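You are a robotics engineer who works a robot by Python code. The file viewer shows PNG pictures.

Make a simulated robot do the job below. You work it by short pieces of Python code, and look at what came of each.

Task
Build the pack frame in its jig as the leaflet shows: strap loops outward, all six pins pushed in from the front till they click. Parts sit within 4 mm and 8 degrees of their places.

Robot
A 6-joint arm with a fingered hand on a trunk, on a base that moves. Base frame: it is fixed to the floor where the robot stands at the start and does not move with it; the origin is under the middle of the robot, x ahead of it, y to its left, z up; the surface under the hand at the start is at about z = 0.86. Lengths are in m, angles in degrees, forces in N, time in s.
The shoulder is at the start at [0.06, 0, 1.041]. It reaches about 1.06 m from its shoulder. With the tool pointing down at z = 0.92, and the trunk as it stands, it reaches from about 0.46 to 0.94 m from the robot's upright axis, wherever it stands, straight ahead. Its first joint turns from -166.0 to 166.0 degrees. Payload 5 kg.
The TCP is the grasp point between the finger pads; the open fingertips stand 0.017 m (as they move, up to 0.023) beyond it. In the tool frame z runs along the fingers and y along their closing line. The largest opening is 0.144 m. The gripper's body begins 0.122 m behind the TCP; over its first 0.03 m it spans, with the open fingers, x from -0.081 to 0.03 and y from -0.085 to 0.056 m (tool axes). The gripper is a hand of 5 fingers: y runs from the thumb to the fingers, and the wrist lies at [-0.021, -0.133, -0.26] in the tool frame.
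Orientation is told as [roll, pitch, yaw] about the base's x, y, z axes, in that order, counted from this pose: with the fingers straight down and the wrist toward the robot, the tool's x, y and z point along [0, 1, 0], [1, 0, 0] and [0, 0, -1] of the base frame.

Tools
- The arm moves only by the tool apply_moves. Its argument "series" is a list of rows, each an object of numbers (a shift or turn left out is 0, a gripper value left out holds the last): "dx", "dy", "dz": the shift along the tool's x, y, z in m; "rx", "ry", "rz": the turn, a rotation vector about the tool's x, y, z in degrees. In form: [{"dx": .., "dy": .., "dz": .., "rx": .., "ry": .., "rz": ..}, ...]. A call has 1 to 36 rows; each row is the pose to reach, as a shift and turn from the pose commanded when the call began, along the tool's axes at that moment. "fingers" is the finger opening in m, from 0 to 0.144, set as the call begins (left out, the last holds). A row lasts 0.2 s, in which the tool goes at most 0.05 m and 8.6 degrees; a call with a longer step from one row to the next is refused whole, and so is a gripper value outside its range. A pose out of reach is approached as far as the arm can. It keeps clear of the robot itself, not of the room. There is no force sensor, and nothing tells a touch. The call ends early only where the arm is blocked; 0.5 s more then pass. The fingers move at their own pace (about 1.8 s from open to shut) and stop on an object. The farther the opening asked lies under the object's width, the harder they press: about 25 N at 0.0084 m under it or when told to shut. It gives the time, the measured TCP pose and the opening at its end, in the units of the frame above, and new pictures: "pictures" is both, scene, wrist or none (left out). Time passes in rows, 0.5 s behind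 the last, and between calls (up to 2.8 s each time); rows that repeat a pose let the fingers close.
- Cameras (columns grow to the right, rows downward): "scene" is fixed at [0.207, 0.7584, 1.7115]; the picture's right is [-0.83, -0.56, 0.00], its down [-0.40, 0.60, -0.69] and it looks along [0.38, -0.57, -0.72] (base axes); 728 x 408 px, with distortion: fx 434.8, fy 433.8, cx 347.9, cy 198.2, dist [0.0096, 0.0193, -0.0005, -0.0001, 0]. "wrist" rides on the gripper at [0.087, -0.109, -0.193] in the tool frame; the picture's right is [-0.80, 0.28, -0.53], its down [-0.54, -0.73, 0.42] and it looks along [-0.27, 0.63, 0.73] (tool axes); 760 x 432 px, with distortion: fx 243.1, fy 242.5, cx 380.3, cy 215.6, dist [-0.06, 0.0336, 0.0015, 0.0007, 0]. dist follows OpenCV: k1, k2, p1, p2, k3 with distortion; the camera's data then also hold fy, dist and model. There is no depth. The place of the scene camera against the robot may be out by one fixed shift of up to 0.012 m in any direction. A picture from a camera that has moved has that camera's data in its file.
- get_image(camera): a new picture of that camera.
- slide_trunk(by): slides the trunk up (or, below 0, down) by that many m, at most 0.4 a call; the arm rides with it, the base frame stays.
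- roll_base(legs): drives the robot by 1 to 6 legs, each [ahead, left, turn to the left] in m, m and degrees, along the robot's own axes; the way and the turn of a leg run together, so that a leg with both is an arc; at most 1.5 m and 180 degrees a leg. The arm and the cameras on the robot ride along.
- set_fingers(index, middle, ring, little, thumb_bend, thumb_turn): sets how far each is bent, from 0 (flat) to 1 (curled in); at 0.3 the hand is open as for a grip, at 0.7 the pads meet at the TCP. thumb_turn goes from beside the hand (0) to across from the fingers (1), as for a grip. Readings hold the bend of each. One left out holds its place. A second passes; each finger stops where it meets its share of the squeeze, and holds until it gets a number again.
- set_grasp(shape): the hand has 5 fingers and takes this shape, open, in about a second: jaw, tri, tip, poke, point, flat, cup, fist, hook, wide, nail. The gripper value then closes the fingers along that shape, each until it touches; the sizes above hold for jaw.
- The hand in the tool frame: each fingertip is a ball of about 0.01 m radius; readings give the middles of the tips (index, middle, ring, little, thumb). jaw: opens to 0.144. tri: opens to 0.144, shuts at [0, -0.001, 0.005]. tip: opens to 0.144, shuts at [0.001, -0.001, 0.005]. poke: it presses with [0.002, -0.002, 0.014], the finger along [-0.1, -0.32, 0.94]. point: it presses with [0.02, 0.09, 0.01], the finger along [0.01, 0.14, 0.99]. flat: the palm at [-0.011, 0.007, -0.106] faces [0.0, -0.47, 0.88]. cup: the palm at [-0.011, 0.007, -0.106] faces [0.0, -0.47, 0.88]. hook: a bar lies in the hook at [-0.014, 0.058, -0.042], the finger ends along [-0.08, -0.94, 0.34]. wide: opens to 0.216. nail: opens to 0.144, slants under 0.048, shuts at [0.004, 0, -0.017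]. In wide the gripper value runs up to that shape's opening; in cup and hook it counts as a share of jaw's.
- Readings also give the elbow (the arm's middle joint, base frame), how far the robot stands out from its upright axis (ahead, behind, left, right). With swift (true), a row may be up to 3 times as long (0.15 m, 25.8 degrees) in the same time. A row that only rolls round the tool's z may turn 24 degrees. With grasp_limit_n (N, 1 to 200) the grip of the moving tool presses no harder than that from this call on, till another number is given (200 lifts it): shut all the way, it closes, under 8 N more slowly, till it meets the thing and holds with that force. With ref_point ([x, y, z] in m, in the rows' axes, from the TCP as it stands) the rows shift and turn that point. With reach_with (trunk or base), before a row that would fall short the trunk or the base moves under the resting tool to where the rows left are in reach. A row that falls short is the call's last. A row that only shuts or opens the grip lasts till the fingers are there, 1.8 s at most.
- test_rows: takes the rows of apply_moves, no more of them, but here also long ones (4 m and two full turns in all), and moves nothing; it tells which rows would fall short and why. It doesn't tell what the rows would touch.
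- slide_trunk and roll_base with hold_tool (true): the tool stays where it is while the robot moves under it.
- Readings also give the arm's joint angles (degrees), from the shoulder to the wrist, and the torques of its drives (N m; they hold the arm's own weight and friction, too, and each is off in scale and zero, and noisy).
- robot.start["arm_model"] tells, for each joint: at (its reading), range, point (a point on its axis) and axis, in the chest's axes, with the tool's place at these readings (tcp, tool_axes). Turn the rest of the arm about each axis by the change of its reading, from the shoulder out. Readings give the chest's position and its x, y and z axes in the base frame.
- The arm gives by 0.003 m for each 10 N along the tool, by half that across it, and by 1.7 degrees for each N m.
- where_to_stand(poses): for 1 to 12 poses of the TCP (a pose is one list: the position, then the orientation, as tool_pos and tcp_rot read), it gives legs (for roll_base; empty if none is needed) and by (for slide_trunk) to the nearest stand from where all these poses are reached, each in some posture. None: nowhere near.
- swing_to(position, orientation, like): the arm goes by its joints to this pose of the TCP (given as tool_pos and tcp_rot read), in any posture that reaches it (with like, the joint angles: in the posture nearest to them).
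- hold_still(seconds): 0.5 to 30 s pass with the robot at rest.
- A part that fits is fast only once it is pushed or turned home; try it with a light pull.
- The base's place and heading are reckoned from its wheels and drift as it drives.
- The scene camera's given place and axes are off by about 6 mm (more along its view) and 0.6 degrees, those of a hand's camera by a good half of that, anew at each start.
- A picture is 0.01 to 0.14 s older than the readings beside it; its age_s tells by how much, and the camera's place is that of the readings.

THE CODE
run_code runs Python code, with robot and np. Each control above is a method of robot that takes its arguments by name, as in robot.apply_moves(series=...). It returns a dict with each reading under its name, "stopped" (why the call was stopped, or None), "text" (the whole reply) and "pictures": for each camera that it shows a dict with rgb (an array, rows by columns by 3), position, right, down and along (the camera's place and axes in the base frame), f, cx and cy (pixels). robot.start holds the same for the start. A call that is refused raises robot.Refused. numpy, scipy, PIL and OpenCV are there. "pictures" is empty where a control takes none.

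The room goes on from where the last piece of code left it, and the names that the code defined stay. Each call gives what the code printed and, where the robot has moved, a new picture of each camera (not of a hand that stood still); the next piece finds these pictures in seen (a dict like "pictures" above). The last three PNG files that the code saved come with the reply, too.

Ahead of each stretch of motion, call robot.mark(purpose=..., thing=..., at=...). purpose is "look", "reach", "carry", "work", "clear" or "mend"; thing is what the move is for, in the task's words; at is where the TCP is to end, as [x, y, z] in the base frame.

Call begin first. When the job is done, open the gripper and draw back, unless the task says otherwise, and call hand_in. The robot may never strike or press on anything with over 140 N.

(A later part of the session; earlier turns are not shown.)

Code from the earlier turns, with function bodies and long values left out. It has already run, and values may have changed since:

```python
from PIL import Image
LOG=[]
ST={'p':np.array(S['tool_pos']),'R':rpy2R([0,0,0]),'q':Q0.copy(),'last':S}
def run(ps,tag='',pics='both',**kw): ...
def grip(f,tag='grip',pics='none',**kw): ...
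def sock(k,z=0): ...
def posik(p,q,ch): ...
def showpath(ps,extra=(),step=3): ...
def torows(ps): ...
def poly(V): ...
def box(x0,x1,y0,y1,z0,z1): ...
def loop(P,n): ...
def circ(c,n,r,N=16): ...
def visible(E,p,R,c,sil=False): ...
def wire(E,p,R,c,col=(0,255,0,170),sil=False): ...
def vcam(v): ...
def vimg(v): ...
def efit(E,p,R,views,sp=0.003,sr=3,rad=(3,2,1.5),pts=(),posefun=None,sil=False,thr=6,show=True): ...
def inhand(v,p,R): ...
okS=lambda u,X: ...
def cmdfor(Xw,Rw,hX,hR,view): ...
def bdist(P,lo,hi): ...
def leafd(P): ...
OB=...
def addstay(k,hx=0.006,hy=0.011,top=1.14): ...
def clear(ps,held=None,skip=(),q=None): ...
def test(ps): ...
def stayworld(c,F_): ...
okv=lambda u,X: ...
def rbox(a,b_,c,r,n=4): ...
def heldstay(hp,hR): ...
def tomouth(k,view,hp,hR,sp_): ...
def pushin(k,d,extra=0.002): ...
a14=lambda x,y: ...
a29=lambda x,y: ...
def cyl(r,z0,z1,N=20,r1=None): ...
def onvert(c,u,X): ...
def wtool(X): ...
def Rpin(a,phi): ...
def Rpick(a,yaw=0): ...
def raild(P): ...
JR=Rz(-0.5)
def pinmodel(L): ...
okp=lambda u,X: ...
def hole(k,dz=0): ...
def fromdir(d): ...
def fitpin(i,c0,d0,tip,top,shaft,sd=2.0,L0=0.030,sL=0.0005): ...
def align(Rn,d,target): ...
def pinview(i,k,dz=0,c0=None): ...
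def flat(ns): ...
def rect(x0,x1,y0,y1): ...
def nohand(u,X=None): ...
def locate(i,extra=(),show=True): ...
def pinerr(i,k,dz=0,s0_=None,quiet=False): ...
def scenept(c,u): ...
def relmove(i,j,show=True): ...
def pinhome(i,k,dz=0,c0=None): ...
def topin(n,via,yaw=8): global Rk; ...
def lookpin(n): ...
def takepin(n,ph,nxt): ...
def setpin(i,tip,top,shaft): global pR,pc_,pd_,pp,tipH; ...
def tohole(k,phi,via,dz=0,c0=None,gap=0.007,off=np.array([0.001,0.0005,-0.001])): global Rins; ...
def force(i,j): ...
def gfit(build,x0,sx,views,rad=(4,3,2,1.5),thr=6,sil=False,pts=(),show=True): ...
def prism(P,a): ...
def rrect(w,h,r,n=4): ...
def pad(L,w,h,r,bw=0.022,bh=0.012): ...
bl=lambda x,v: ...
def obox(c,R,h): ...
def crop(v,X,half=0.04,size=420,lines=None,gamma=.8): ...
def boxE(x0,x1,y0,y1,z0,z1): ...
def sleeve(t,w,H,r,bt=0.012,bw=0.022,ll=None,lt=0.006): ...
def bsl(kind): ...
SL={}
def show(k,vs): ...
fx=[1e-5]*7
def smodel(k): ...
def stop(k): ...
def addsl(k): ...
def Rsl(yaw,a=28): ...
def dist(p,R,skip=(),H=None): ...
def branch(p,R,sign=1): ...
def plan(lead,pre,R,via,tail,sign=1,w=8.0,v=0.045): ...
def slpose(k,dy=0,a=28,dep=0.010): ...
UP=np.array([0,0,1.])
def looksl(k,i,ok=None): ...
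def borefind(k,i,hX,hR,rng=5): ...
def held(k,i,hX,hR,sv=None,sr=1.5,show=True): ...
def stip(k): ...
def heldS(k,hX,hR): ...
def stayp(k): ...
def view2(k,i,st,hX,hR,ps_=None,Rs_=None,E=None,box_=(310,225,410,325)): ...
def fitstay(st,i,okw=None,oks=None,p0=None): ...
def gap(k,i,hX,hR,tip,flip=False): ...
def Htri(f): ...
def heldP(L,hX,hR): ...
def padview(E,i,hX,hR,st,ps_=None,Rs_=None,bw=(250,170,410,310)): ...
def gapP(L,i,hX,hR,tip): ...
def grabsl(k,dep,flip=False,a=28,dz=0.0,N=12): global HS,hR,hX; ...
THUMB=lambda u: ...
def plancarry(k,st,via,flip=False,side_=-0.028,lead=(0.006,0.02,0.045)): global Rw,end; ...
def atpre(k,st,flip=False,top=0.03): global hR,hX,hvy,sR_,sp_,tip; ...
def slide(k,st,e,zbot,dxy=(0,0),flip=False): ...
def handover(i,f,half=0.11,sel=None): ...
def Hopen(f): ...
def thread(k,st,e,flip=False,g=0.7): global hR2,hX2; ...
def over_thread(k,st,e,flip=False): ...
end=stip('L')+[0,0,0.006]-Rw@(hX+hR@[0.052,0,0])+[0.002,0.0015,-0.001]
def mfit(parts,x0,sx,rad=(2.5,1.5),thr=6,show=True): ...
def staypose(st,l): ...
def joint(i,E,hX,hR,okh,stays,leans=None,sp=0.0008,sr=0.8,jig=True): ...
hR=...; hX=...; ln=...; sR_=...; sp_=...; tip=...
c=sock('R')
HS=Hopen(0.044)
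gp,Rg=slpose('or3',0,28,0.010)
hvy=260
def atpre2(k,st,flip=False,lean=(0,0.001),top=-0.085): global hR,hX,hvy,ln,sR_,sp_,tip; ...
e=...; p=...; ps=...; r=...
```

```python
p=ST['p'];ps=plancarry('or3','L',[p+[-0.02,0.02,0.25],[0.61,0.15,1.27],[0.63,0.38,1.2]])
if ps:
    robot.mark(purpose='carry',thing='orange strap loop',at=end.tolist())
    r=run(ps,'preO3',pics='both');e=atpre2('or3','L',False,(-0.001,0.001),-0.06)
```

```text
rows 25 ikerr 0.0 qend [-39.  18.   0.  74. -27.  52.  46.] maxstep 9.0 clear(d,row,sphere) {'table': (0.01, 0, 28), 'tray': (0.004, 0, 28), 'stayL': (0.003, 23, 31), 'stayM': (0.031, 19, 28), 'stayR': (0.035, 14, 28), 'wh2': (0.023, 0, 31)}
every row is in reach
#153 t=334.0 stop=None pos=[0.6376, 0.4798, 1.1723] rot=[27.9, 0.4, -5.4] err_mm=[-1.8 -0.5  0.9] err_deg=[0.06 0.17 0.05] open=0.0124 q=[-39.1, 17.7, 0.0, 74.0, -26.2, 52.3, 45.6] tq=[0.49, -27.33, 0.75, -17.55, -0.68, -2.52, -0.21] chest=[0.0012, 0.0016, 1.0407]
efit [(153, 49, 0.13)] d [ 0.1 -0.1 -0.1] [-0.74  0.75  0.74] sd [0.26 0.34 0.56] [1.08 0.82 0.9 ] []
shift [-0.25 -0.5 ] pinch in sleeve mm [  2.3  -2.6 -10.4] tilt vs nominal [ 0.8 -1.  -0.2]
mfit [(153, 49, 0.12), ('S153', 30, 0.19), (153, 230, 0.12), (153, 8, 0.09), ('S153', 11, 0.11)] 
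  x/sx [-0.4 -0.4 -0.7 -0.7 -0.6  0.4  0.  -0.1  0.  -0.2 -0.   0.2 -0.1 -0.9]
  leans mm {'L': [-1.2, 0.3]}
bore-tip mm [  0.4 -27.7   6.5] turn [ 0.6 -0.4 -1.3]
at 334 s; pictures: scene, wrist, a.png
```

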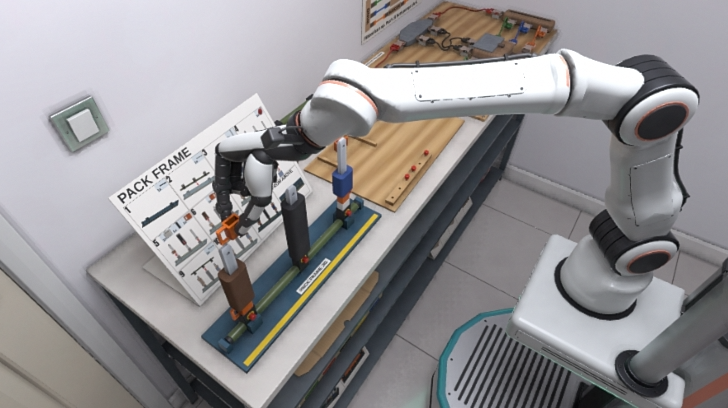

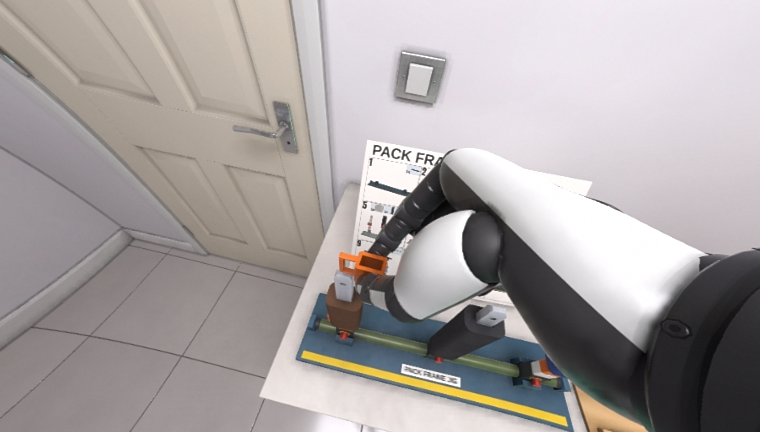

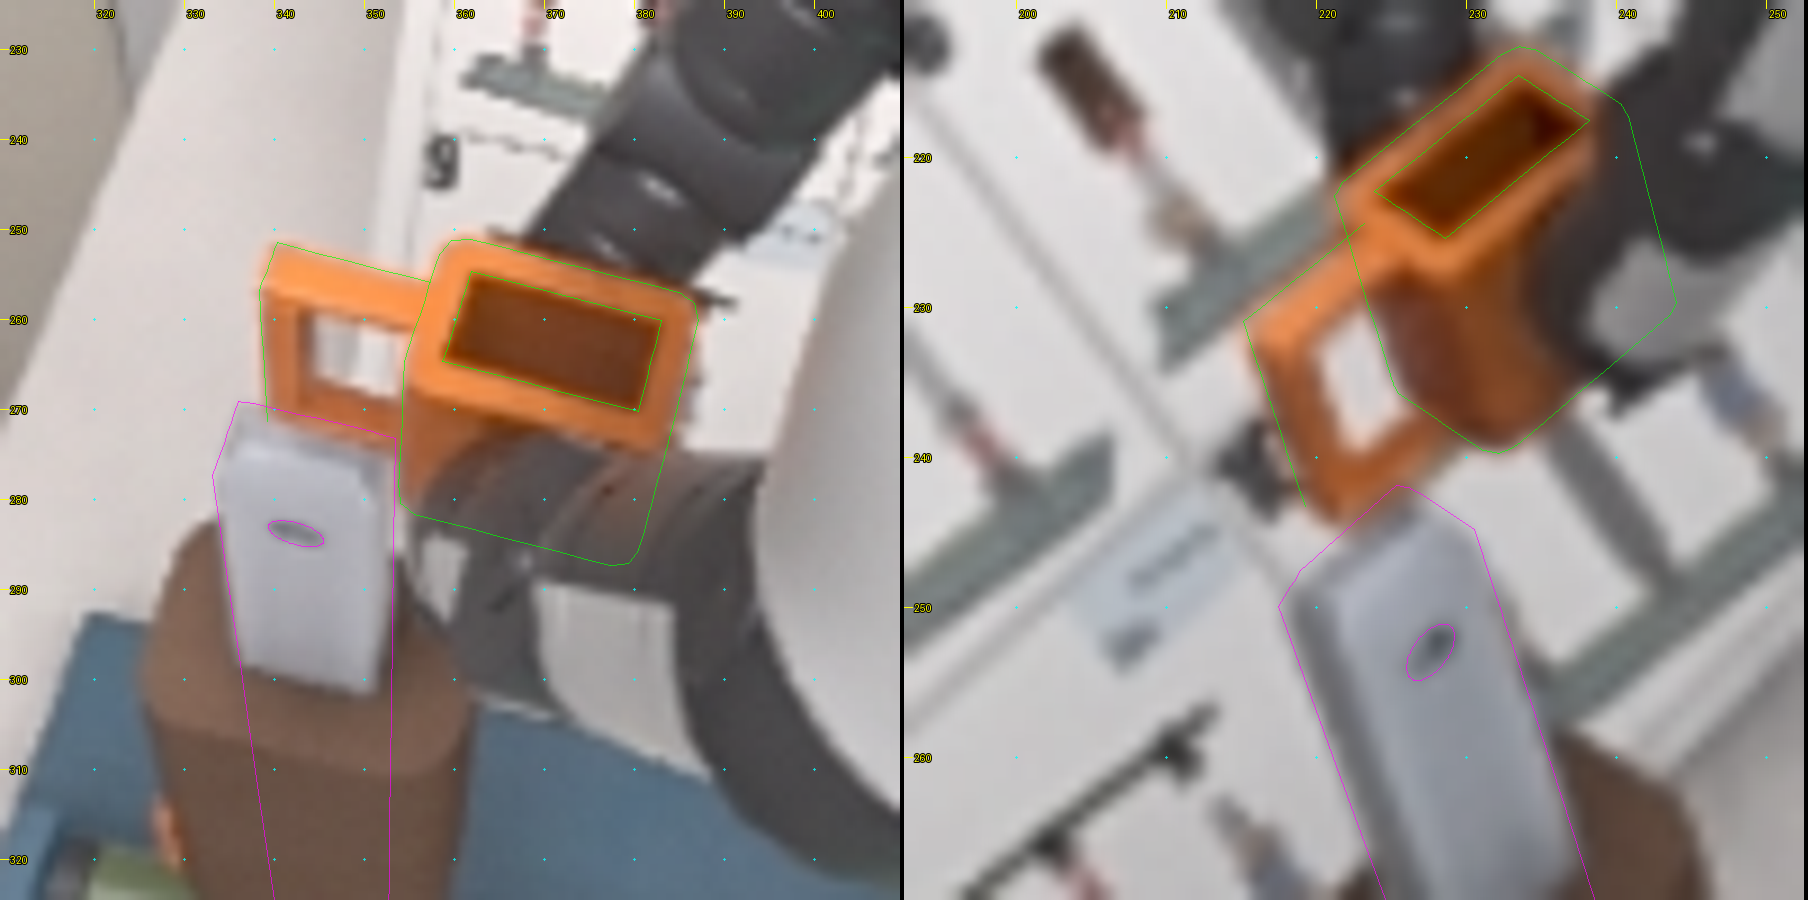

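```python
e=over_thread('or3','L',e)
if e is not None:
    Image.open('a.png').save('b.png')
    dxy=(sock('L')-tip)[:2]*0.25-0.7*(JR@e)[:2];print(dxy)
    e=slide('or3','L',e,0.9336+0.136,dxy)
```

```text
#154 t=335.2 stop=None pos=[0.638, 0.5072, 1.1683] rot=[27.8, 0.4, -5.4] err_mm=[-1.3 -0.8  1.4] err_deg=[-0.04  0.18  0.05] open=0.0124 q=[-41.2, 21.1, 0.0, 69.6, -28.5, 54.0, 47.6] tq=[0.13, -29.12, 0.57, -17.81, -0.67, -2.58, -0.21] chest=[0.0012, 0.0017, 1.0407]
bore-tip mm [ 1.3 -0.6  4.2] turn [ 0.6 -0.4 -1.3]
#155 t=336.9 stop=None pos=[0.6387, 0.5076, 1.1462] rot=[27.8, 0.4, -5.4] err_mm=[ 0.3 -0.8  0.5] err_deg=[-0.04  0.18  0.05] open=0.0124 q=[-41.2, 20.9, 0.0, 73.0, -28.2, 50.4, 49.8] tq=[-0.65, -29.19, 0.7, -18.1, -0.86, -2.36, -0.16] chest=[0.0012, 0.0017, 1.0407]
F [-1.1 -0.7  0.3]
efit [(155, 53, 0.17)] d [0.3 0.  0.2] [ 0.27 -0.01  0.05] sd [0.26 0.34 0.56] [1.09 0.82 0.89] []
shift [0.25 0.  ] pinch in sleeve mm [  2.3  -2.7 -10.4] tilt vs nominal [ 0.8 -0.9 -0.4]
bore-tip mm [  0.9   0.4 -17.5] turn [ 0.6 -0.  -1.2]
[-0.0004 -0.0004]
rows 5 ikerr 0.0 qend [-41.  21.   0.  80. -29.  42.  56.] maxstep 3.0 clear(d,row,sphere) {'stayM': (0.032, 4, 16), 'padM': (0.04, 4, 12), 'padL': (0.006, 4, 6)}
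every row is in reach
#156 t=338.2 stop=None pos=[0.6375, 0.5061, 1.0937] rot=[27.9, 0.4, -5.4] err_mm=[-0.5 -2.  -0.4] err_deg=[0.06 0.17 0.05] open=0.0125 q=[-41.2, 20.9, 0.0, 80.2, -28.3, 42.0, 55.3] tq=[0.29, -27.48, 0.45, -17.23, -0.87, -2.3, -0.2] chest=[0.0011, 0.0017, 1.0407]
bore-tip mm [-0.9 -1.  -1.2] turn [ 0.6 -0.4 -1.3]
at 338 s; pictures: scene, wrist, b.png, a.png
```

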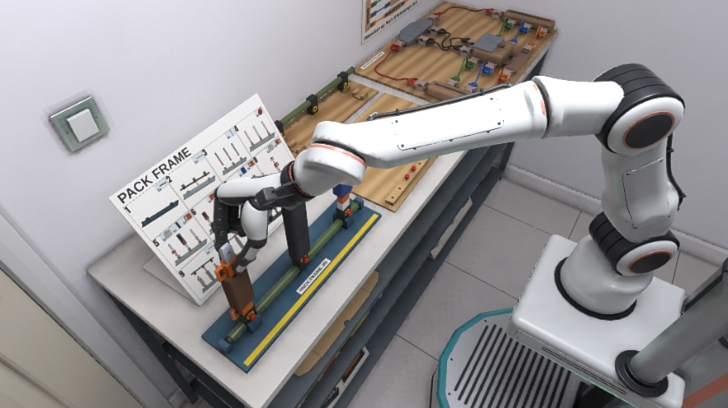

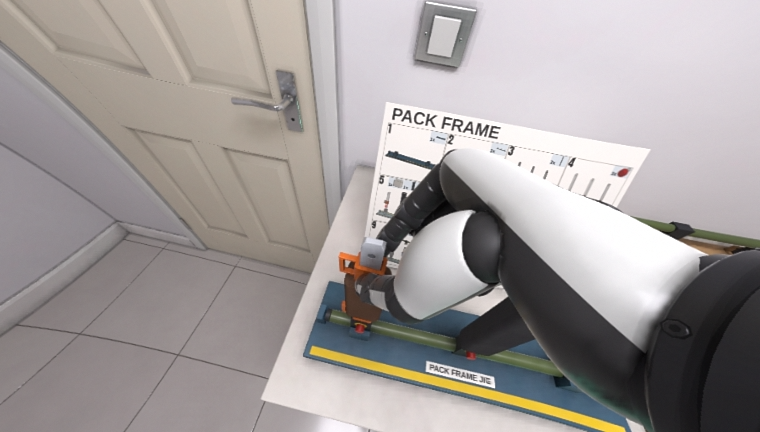

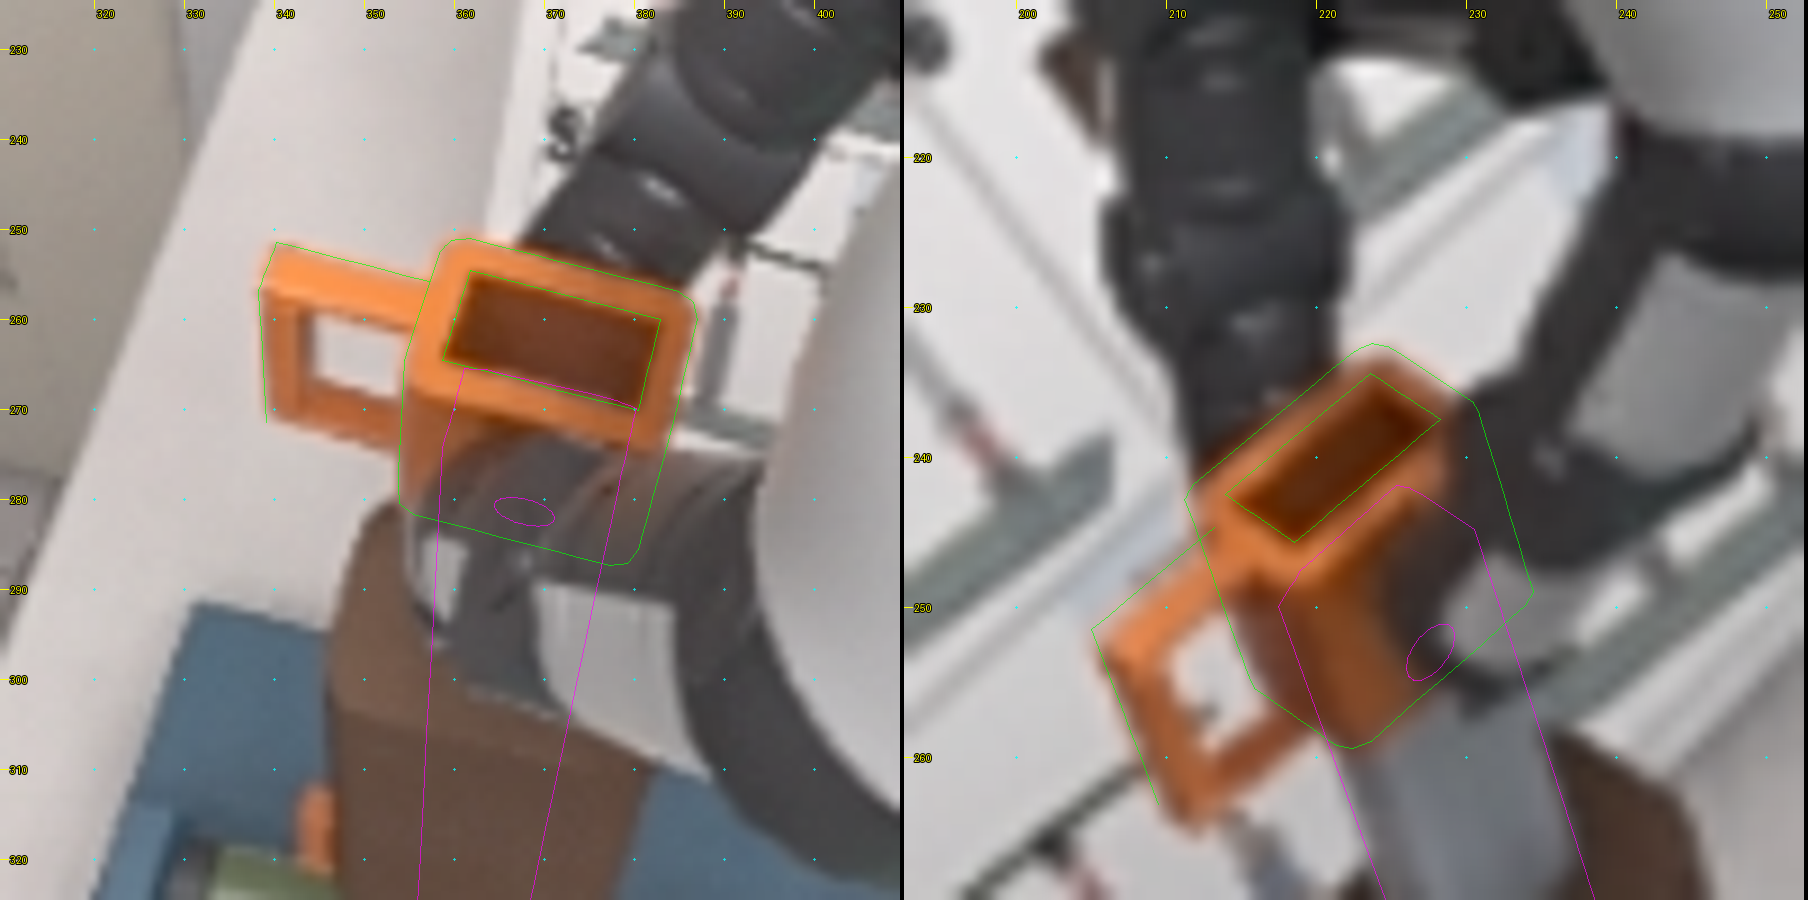

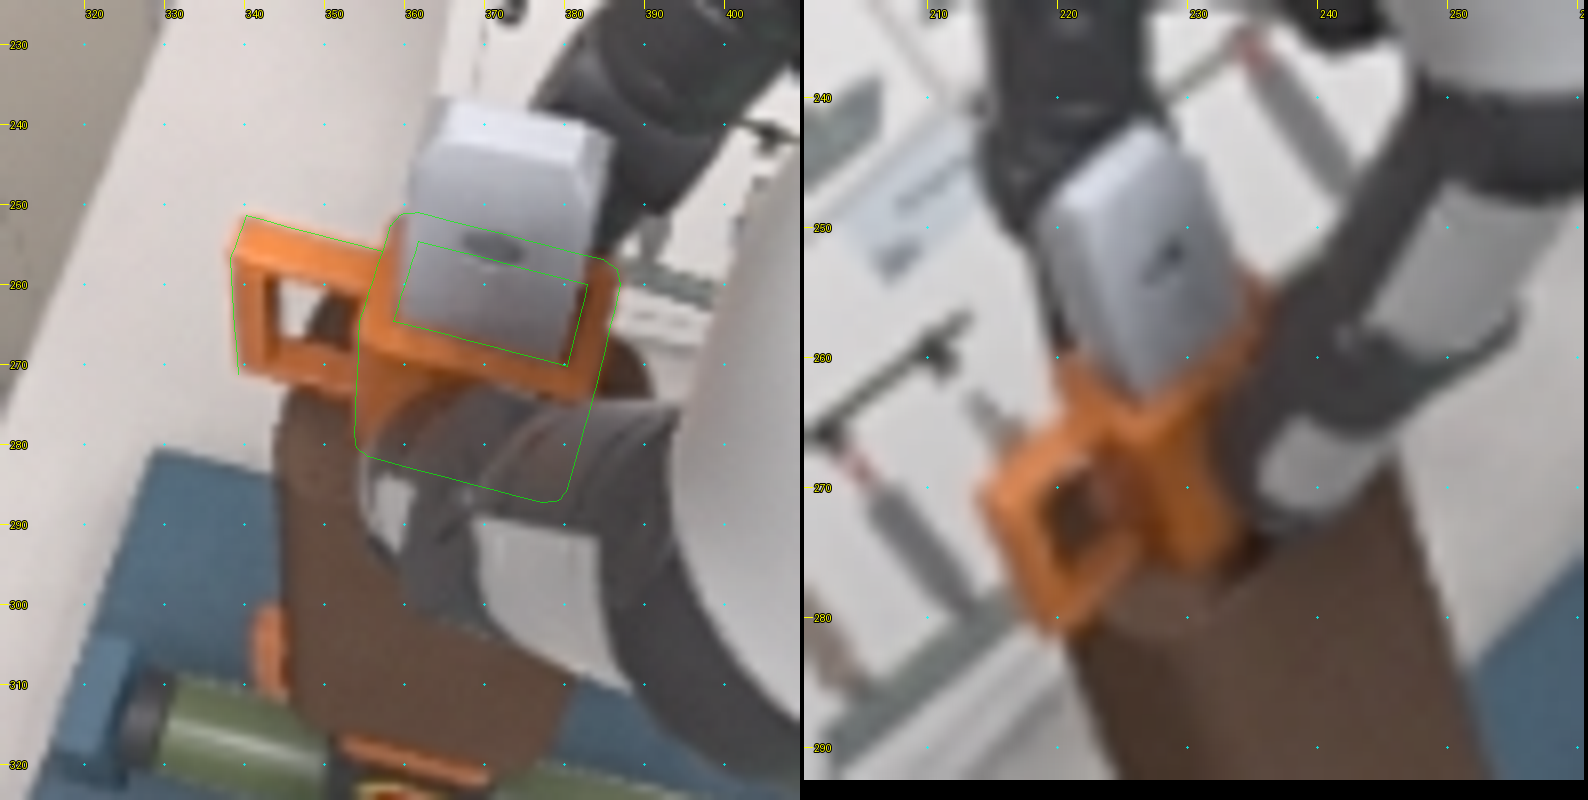

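```python
c=sock('L');OB['topL']=obox(c+[0,0.008,0.153+0.016],JR,[0.0095,0.023,0.016])
p=ST['p'].copy();robot.mark(purpose='clear',thing='orange strap loop',at=(p+[0,-0.02,0.08]).tolist())
grip(0.034,'relO3')
HS=Hopen(0.034);gp,Rg=slpose('or1',-180,28,0.010)
ps=plan([(p+d,ST['R']) for d in np.array([(0,-0.001,0.008),(0,-0.005,0.032),(0,-0.015,0.07)])],gp+0.045*UP,Rg,[[0.64,0.44,1.27],[0.72,0.05,1.25],gp+[0,0,0.22]],[(gp+UP*d,Rg) for d in(0.027,0.013,0.004,0)])
qs=clear(ps[1:]);print(dist(gp,Rg,('tray','table'),HS))
dm=min(min([v[0] for v in dist(p_,R_,('tray','table','or1','stayL','topL','padL'),HS).values()]+[30]) for p_,R_ in ps);print(dm)
if test(ps) and dm>15:
    robot.mark(purpose='reach',thing='orange strap loop',at=gp.tolist())
    r=run(ps,'atO1',pics='both');po,Ro=looksl('or1',len(LOG)-1,ok=lambda u,X:X[2]>-0.001 and u[0]<391)
```

```text
#157 t=339.9 stop=None pos=[0.637, 0.5059, 1.0941] rot=[27.8, 0.4, -5.4] err_mm=[-1.  -2.2 -0. ] err_deg=[-0.04  0.18  0.05] open=0.0345 q=[-41.2, 21.0, 0.0, 80.2, -28.3, 42.1, 55.3] tq=[-0.28, -28.94, 0.41, -17.96, -0.87, -2.42, -0.18] chest=[0.0012, 0.0017, 1.0407]
   tips [-0.0005, 0.0269, 0.0062] [-0.0135, -0.0059, -0.0667] [-0.0001, -0.0292, 0.0042]
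rows 24 ikerr 0.0 qend [ 15.  35.   0.  89.  49.  28. -40.] maxstep 6.0 clear(d,row,sphere) {'table': (0.014, 23, 6), 'tray': (0.008, 23, 6), 'stayL': (0.009, 0, 1), 'stayM': (0.049, 0, 12), 'or1': (0.007, 21, 1), 'ribs': (0.031, 23, 11), 'padM': (0.054, 0, 12), 'padL': (0.039, 0, 6), 'topL': (0.012, 0, 6)}
{'or1': (7, 1)}
30
every row is in reach
#158 t=346.0 stop=None pos=[0.8083, -0.06, 0.8943] rot=[27.9, -0.3, -18.4] err_mm=[-0.7 -1.   1.3] err_deg=[-0.07  0.14  0.09] open=0.0345 q=[14.7, 34.2, 0.0, 89.6, 48.1, 27.6, -39.0] tq=[-0.27, -32.31, 1.08, -15.82, 0.9, -0.6, -0.31] chest=[0.002, -0.0001, 1.0405]
efit [(158, 39, 0.14)] d [-0.5  0.5  0.1] [-0.04 -0.1   0.04] sd [0.55 0.19 0.96] [0.67 0.67 0.61] []
pinch in sleeve frame mm [ 0.1  1.2 -8.8]
at 346 s; pictures: scene, wrist, a.png
```

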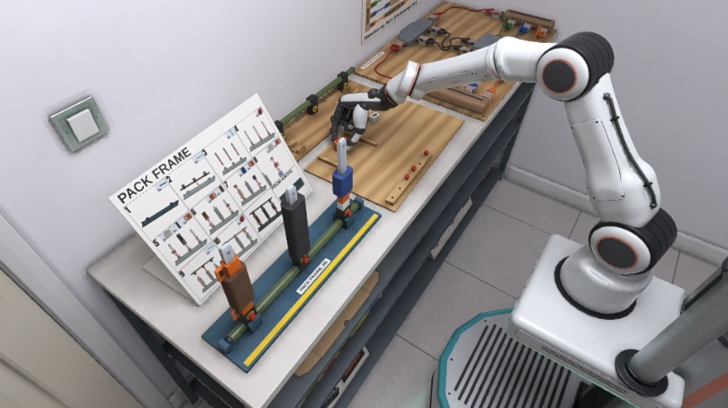

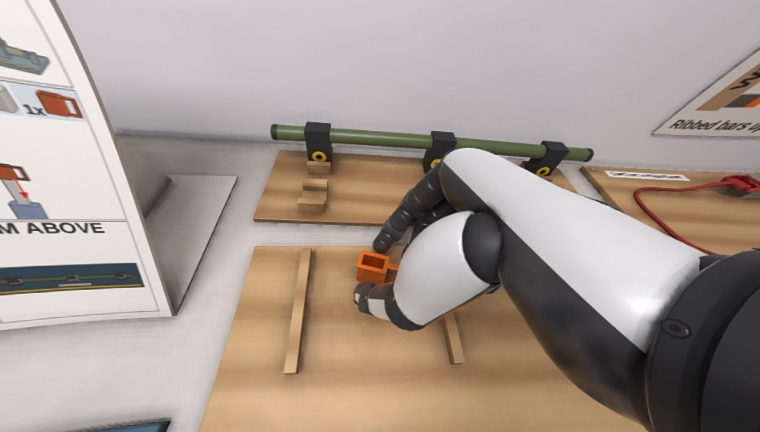

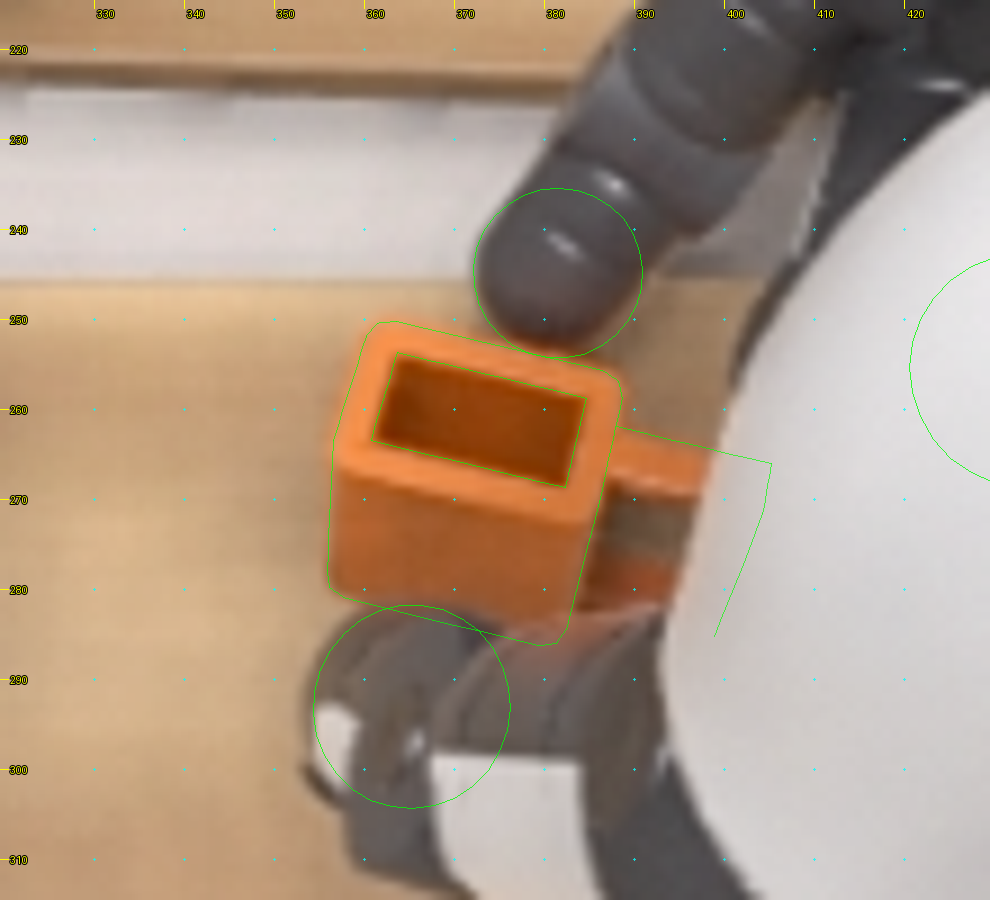

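```python
hvy=260;grabsl('or1',0.009,True,28)
r=LOG[-1]['r'];Image.open('a.png').save('b.png')
if 0.011<r['opening']<0.02:
    ps=plancarry('or1','R',[ST['p']+[-0.01,0.01,0.24],[0.66,0.04,1.19]],True)
    if ps:
        robot.mark(purpose='carry',thing='orange strap loop',at=end.tolist())
        r=run(ps,'preO1',pics='both');e=atpre2('or1','R',True,(0.0025,0.001),-0.04)
```

```text
#159 t=347.9 stop=None pos=[0.8079, -0.0598, 0.8942] rot=[27.9, -0.3, -18.4] err_mm=[-1.1 -0.8  1.2] err_deg=[-0.07  0.14  0.09] open=0.016 q=[14.7, 34.2, 0.0, 89.7, 48.2, 27.5, -39.0] tq=[-0.03, -31.8, 0.39, -16.32, 0.84, -0.54, -0.19] chest=[0.002, -0.0001, 1.0405]
[0.0012, 0.0175, 0.0053] [0.0003, -0.0171, 0.0034]
efit [(159, 42, 0.19)] d [ 0.1 -0.1 -0.2] [-0.59  0.05 -0.51] sd [0.27 0.35 0.56] [1.22 1.13 1.09] []
shift [-0.5 -1. ] pinch in sleeve mm [ 1.   0.7 -9.2] tilt vs nominal [   1.2   -0.  -179.8]
rows 15 ikerr 0.0 qend [ -2.  -4.   0. 100.  12.  53. -10.] maxstep 5.0 clear(d,row,sphere) {'table': (0.008, 0, 28), 'tray': (0.003, 0, 28), 'stayR': (0.009, 14, 28), 'ribs': (0.024, 0, 31)}
every row is in reach
#160 t=351.4 stop=None pos=[0.6332, 0.142, 1.175] rot=[28.0, 0.3, -4.9] err_mm=[0.4 0.3 2.4] err_deg=[ 0.03 -0.06 -0.11] open=0.015 q=[-1.5, -3.7, 0.0, 99.2, 11.5, 52.9, -9.6] tq=[-0.27, -18.3, 0.84, -17.87, 1.08, -1.7, -0.2] chest=[0.0001, 0.0016, 1.0417]
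efit [(160, 43, 0.15)] d [ 0.1 -0.1 -0. ] [-0.4   0.19  0.21] sd [0.27 0.35 0.56] [1.21 1.12 1.05] []
shift [ 0.   -0.25] pinch in sleeve mm [ 1.2  0.9 -9.2] tilt vs nominal [ -1.6  -0.3 179.8]
mfit [(160, 43, 0.14), ('S160', 15, 0.17), (160, 203, 0.17), (160, 9, 0.25), ('S160', 15, 0.06)] 
  x/sx [ 0.1 -0.1 -0.5 -0.5 -0.   0.3 -0.   0.1  0.1 -0.1  0.1  0.  -0.1 -0.1]
  leans mm {'R': [2.4, 0.9]}
bore-tip mm [ -0.6 -28.5   8.7] turn [ 0.2 -0.4 -0.5]
at 351 s; pictures: scene, wrist, b.png, a.png
```

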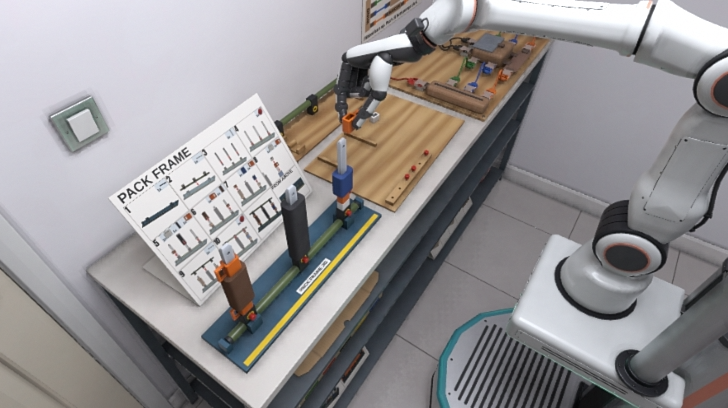

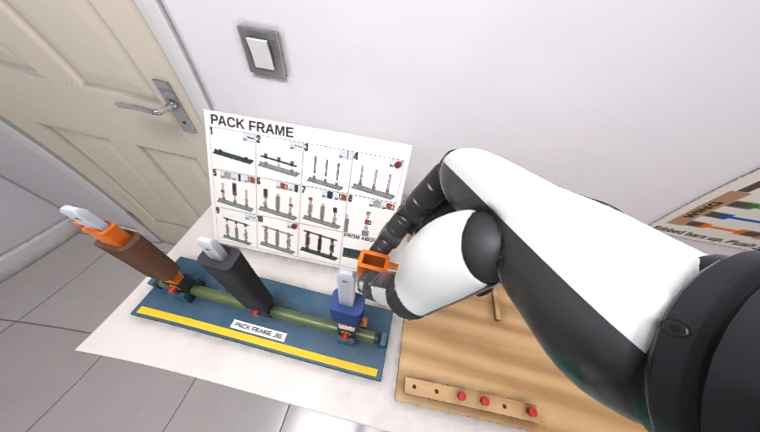

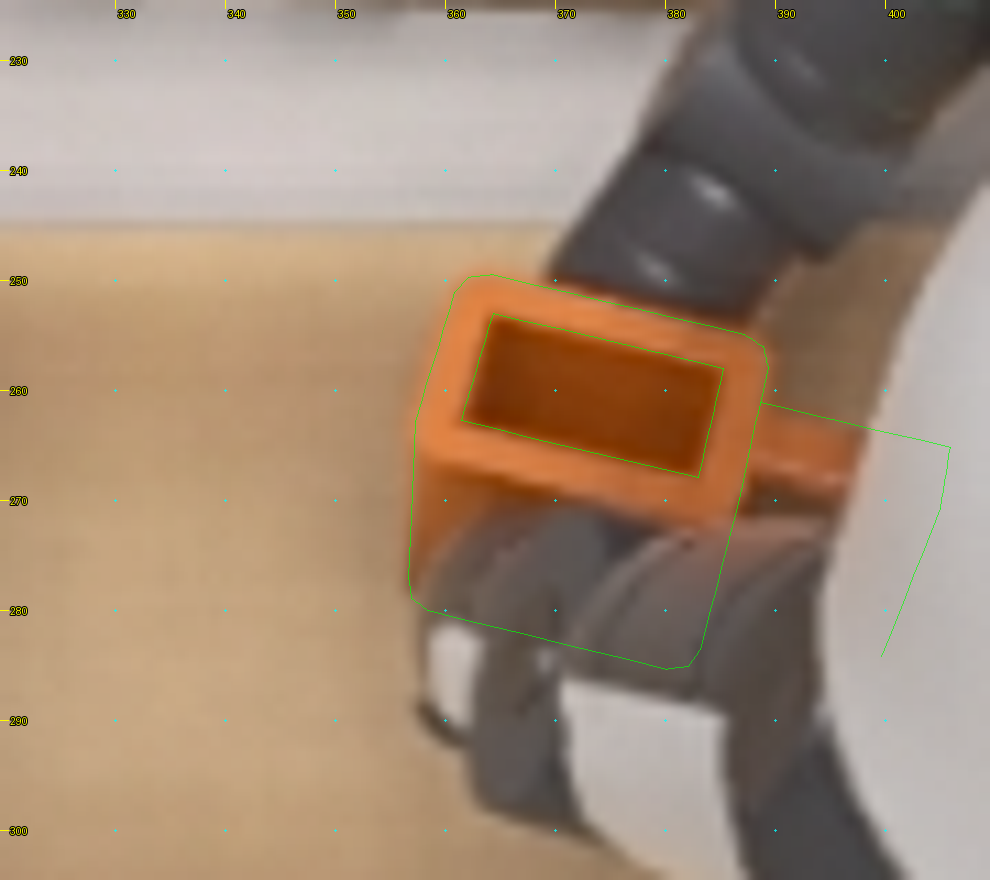

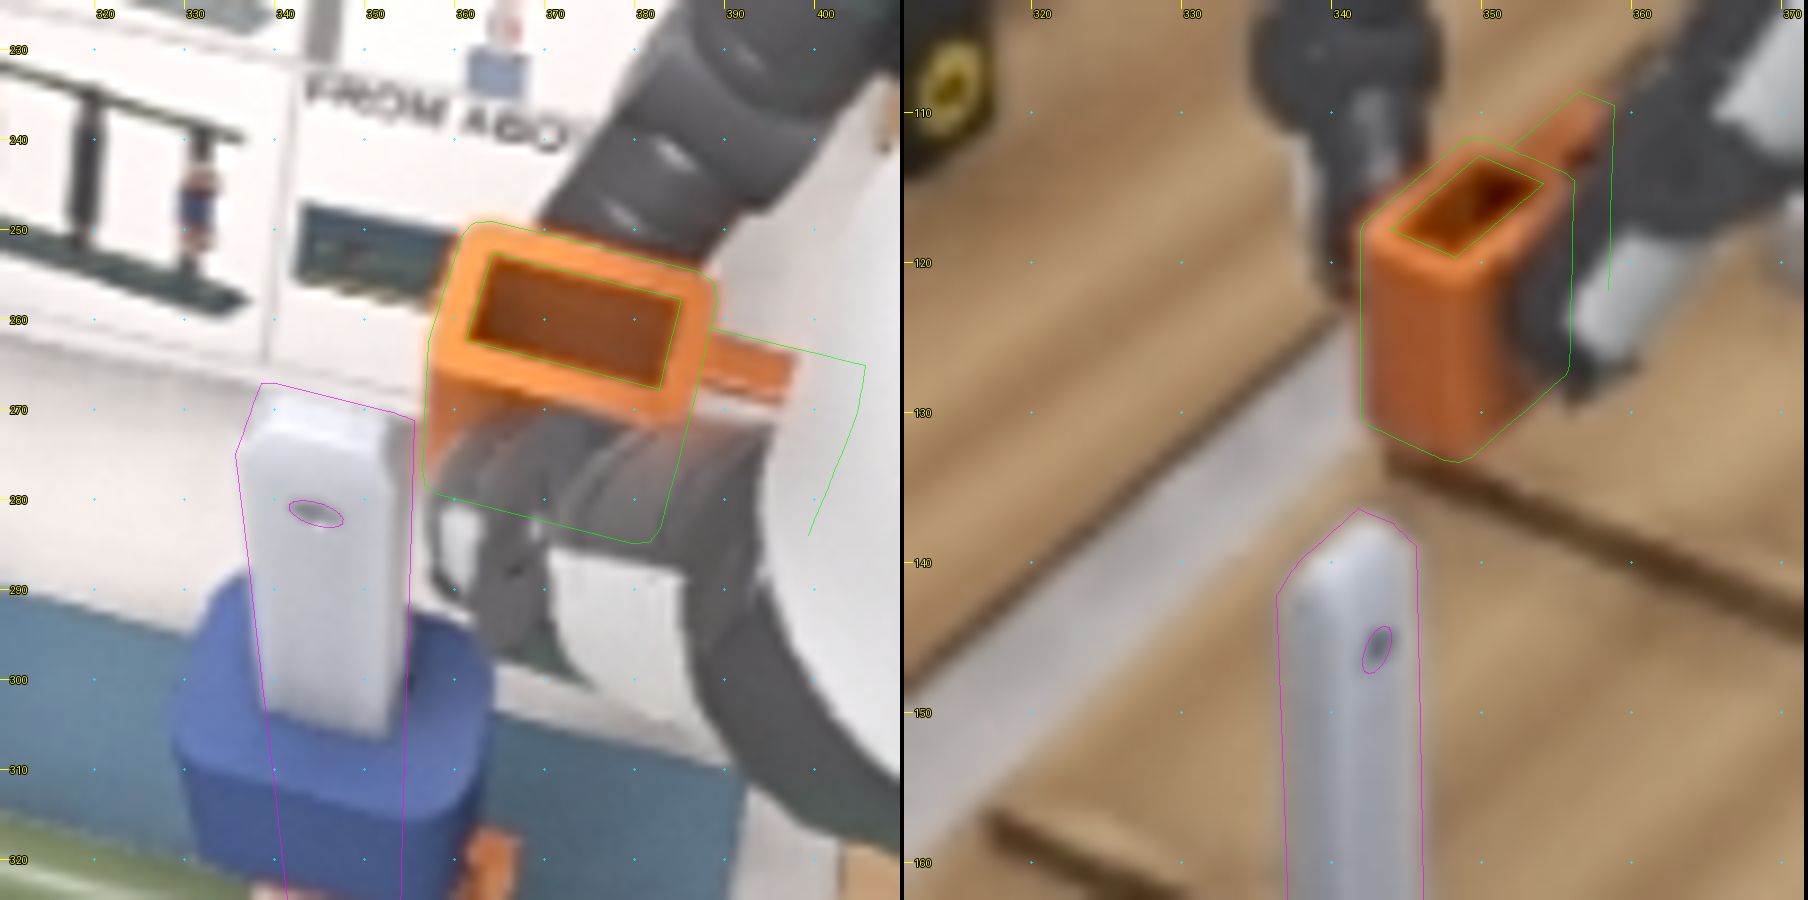

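```python
e=over_thread('or1','R',e,True)
if e is not None:
    Image.open('a.png').save('b.png')
    dxy=(sock('R')-tip)[:2]*0.3-0.7*(JR@e)[:2];print(dxy)
    e=slide('or1','R',e,0.9336+0.114,dxy,True)
```

```text
#161 t=353.3 stop=None pos=[0.6324, 0.1693, 1.1667] rot=[28.2, 0.2, -4.9] err_mm=[-1.3 -0.9  0.8] err_deg=[ 0.22 -0.18 -0.11] open=0.015 q=[-5.2, -3.6, 0.0, 100.3, 10.0, 49.8, -4.6] tq=[0.62, -19.04, 0.52, -17.9, 0.92, -1.68, -0.22] chest=[0.0001, 0.0017, 1.0417]
bore-tip mm [-1.7 -1.3  1.1] turn [ 0.3 -0.5 -0.5]
#162 t=354.6 stop=None pos=[0.6326, 0.1713, 1.1475] rot=[28.1, 0.2, -4.7] err_mm=[-2.2  0.2 -0.3] err_deg=[ 0.12 -0.17  0.09] open=0.015 q=[-5.3, -3.3, 0.0, 102.5, 11.9, 47.0, -5.3] tq=[-0.51, -18.32, 0.58, -17.93, 0.71, -1.85, -0.19] chest=[0.0001, 0.0017, 1.0417]
F [ 1.6  1.  -1.7]
efit [(162, 43, 0.16)] d [ 0.   0.1 -0.2] [-0.23  0.31  0.03] sd [0.27 0.35 0.55] [1.25 1.1  1.07] []
shift [0. 0.] pinch in sleeve mm [ 1.4  1.  -9.3] tilt vs nominal [ -2.1  -0.9 179.6]
bore-tip mm [ -0.6   0.5 -17.7] turn [ 0.6 -0.7 -0.6]
[-0.0003 -0.0006]
rows 6 ikerr 0.0 qend [ -5.  -1.   0. 111.  21.  36. -10.] maxstep 3.0 clear(d,row,sphere) {'padR': (0.009, 5, 6)}
every row is in reach
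#163 t=356.1 stop=None pos=[0.6332, 0.1699, 1.0751] rot=[28.0, 0.4, -4.8] err_mm=[-1.3 -0.6  0.7] err_deg=[ 0.03  0.04 -0.01] open=0.015 q=[-5.2, -1.4, 0.0, 110.7, 21.1, 36.7, -10.4] tq=[-0.61, -19.13, 0.82, -17.69, 0.64, -1.62, -0.18] chest=[0.0001, 0.0017, 1.0417]
bore-tip mm [ 1.8 -0.2  0.7] turn [ 0.2 -0.2 -0.4]
at 356 s; pictures: scene, wrist, b.png, a.png
```

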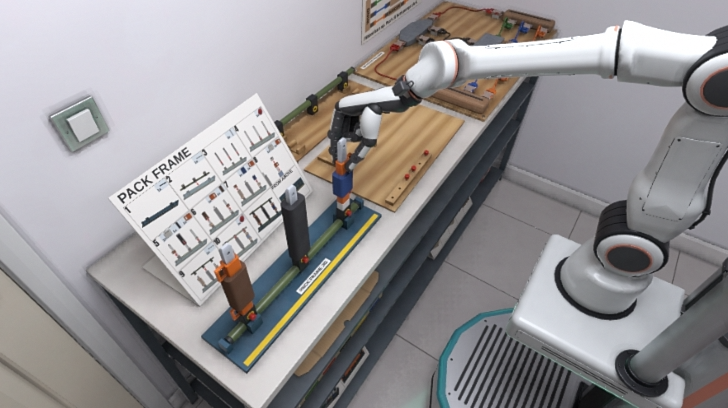

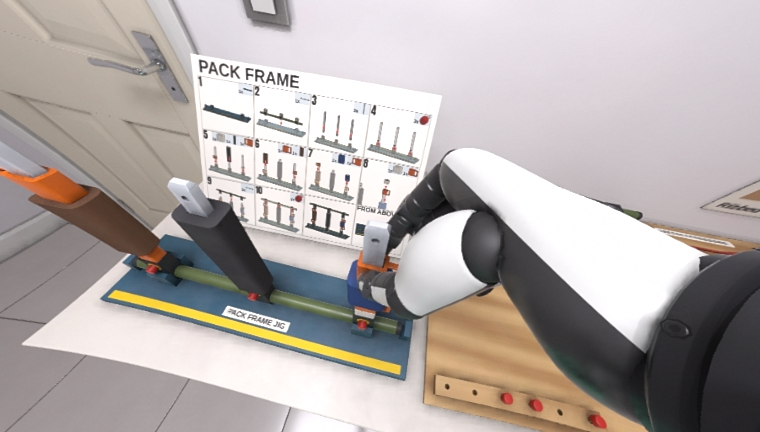

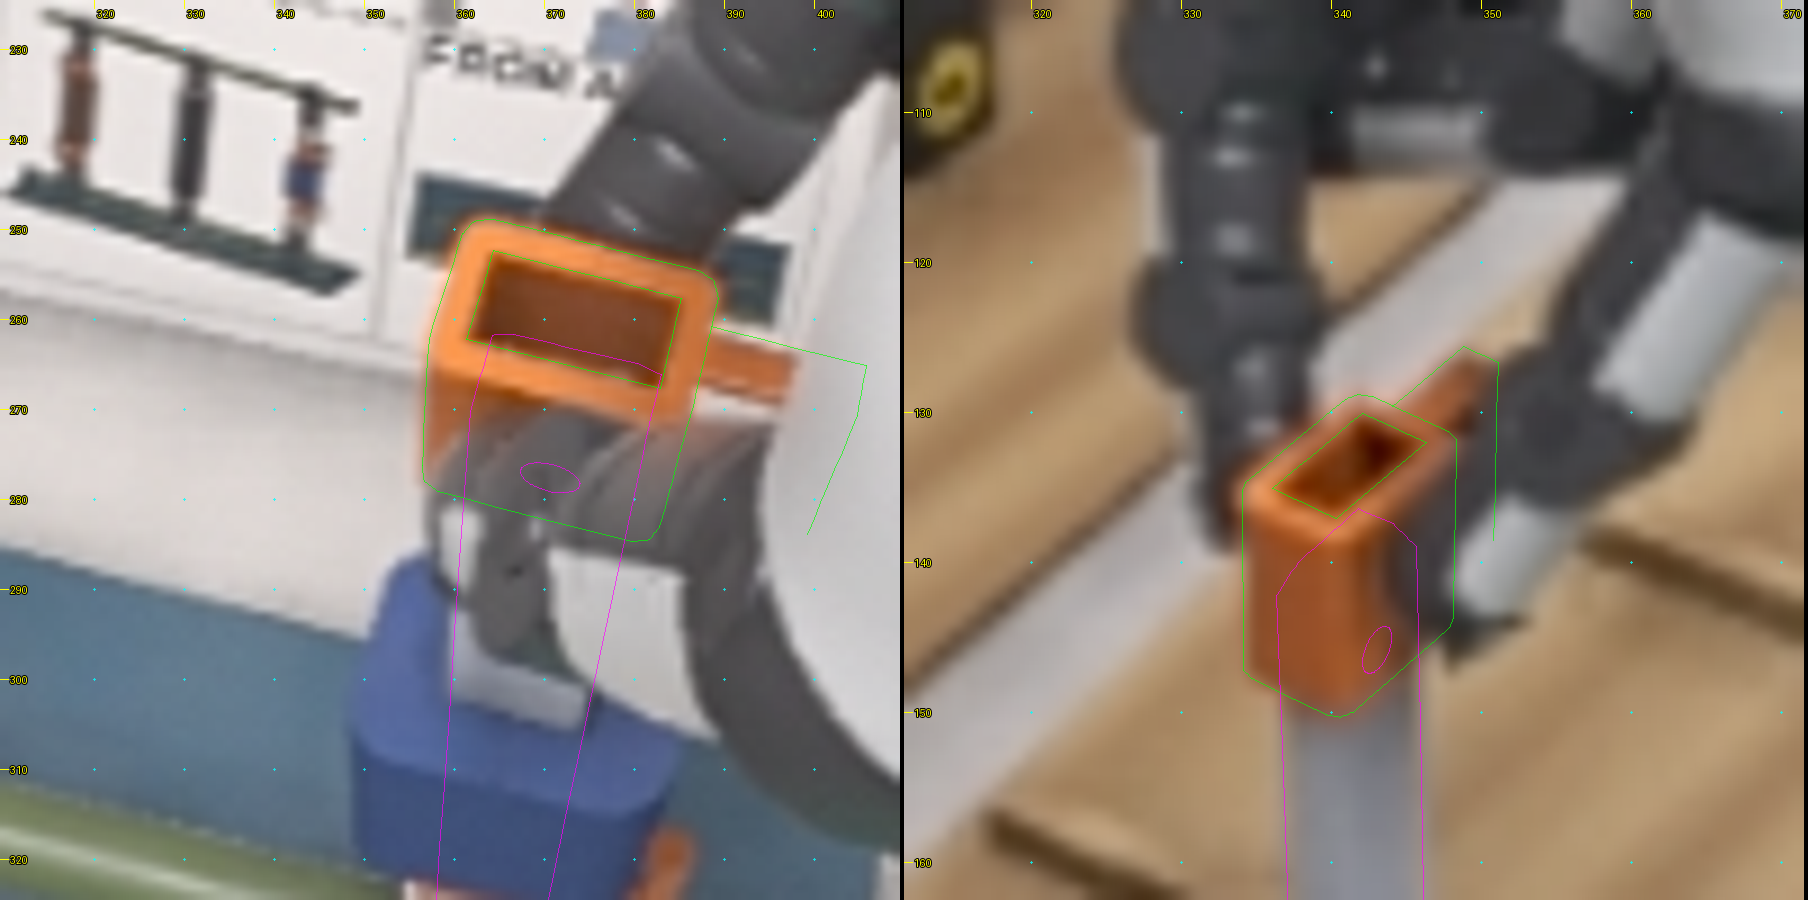

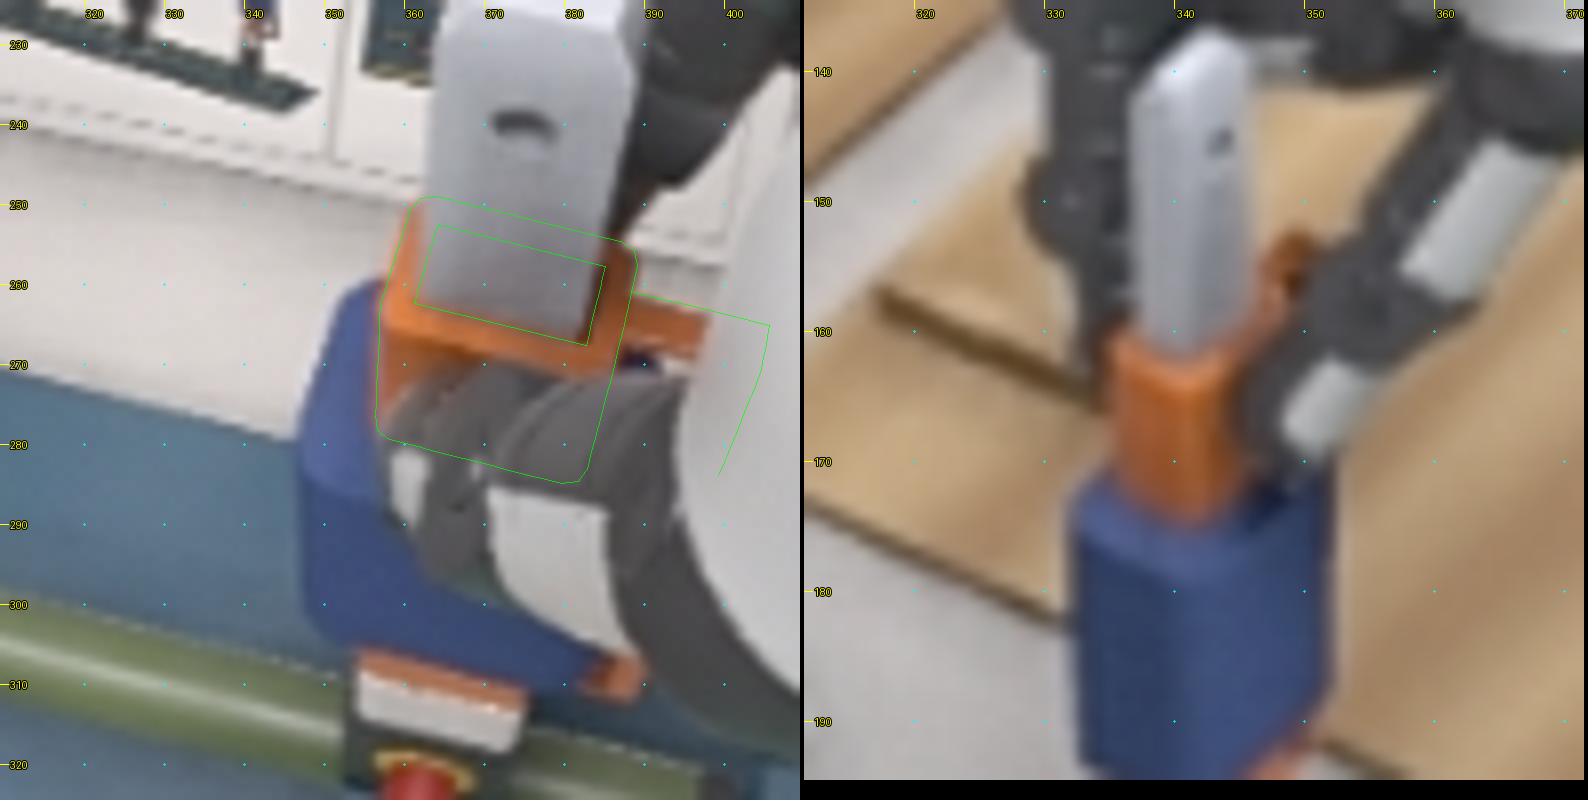

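```python
c=sock('R');OB['topR']=obox(c+[0,-0.008,0.131+0.016],JR,[0.0095,0.023,0.016])
SL['wh2']=gfit(bsl('w'),SL['wh2'],[.002,.002,3]+fx,[(v,nohand) for v in (151,99,110,108)],sil=True,rad=(3,2,1.5));addsl('wh2')
p=ST['p'].copy();robot.mark(purpose='clear',thing='orange strap loop',at=(p+[0,-0.04,0.035]).tolist())
grip(0.033,'relO1')
HS=Hopen(0.033);gp,Rg=slpose('wh2',0,28,0.0062)
ps=plan([(p+d,ST['R']) for d in np.array([(0,-0.004,0.007),(0,-0.018,0.02),(0.003,-0.047,0.03)])],gp+0.045*UP,Rg,[[0.67,0.02,1.11],gp+[0,0.02,0.16]],[(gp+UP*d,Rg) for d in(0.027,0.013,0.004,0)])
qs=clear(ps[1:]);print(dist(gp,Rg,('table',),HS))
if test(ps):
    robot.mark(purpose='reach',thing='white spacer',at=gp.tolist())
    r=run(ps,'atW2',pics='both');po,Ro=looksl('wh2',len(LOG)-1,ok=lambda u,X:X[2]>-0.001 and u[0]<391)
```

```text
gfit [(151, 35, 0.54), (99, 58, 0.4), (110, 24, 0.2), (108, 29, 0.26)] 
  x [  0.7992  -0.2414 -11.6477   0.0184   0.0284   0.023    0.0026   0.011    0.021    0.017 ] sd [0.0001 0.0001 0.7688 0.     0.     0.     0.     0.     0.     0.    ]
#164 t=357.8 stop=None pos=[0.6333, 0.1698, 1.0755] rot=[28.0, 0.3, -4.7] err_mm=[-1.2 -0.7  1.1] err_deg=[ 0.03 -0.06  0.09] open=0.0321 q=[-5.2, -1.4, 0.0, 110.7, 20.9, 36.7, -10.3] tq=[0.16, -18.79, 0.69, -17.22, 0.7, -1.55, -0.23] chest=[0.0001, 0.0017, 1.0417]
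   tips [0.0001, 0.0266, 0.0059] [-0.0135, -0.005, -0.068] [-0.0007, -0.0282, 0.0045]
rows 18 ikerr 0.0 qend [ 31.  47.   0.  70.  40.  48. -53.] maxstep 6.0 clear(d,row,sphere) {'table': (0.007, 17, 6), 'tray': (0.002, 17, 6), 'stayR': (0.01, 0, 1), 'wh2': (0.007, 17, 1), 'rig': (0.057, 17, 16), 'padR': (0.029, 0, 6), 'topR': (0.008, 0, 6)}
{'tray': (2, 6), 'wh2': (7, 1)}
every row is in reach
#165 t=362.6 stop=None pos=[0.7985, -0.2458, 0.8881] rot=[27.8, -0.2, -15.7] err_mm=[-0.3 -1.2  1.3] err_deg=[-0.15  0.26  0.06] open=0.0322 q=[31.2, 45.7, 0.0, 71.2, 39.6, 48.1, -52.7] tq=[0.44, -35.32, 0.96, -16.5, 1.48, 0.03, -0.2] chest=[0.001, -0.0002, 1.0412]
efit [(165, 31, 0.16)] d [-0.3  0.7  0. ] [ 0.02 -0.11 -0.01] sd [0.58 0.23 1.02] [0.68 0.68 0.64] []
pinch in sleeve frame mm [ 0.1 -1.5 -5. ]
at 363 s; pictures: scene, wrist, a.png
```

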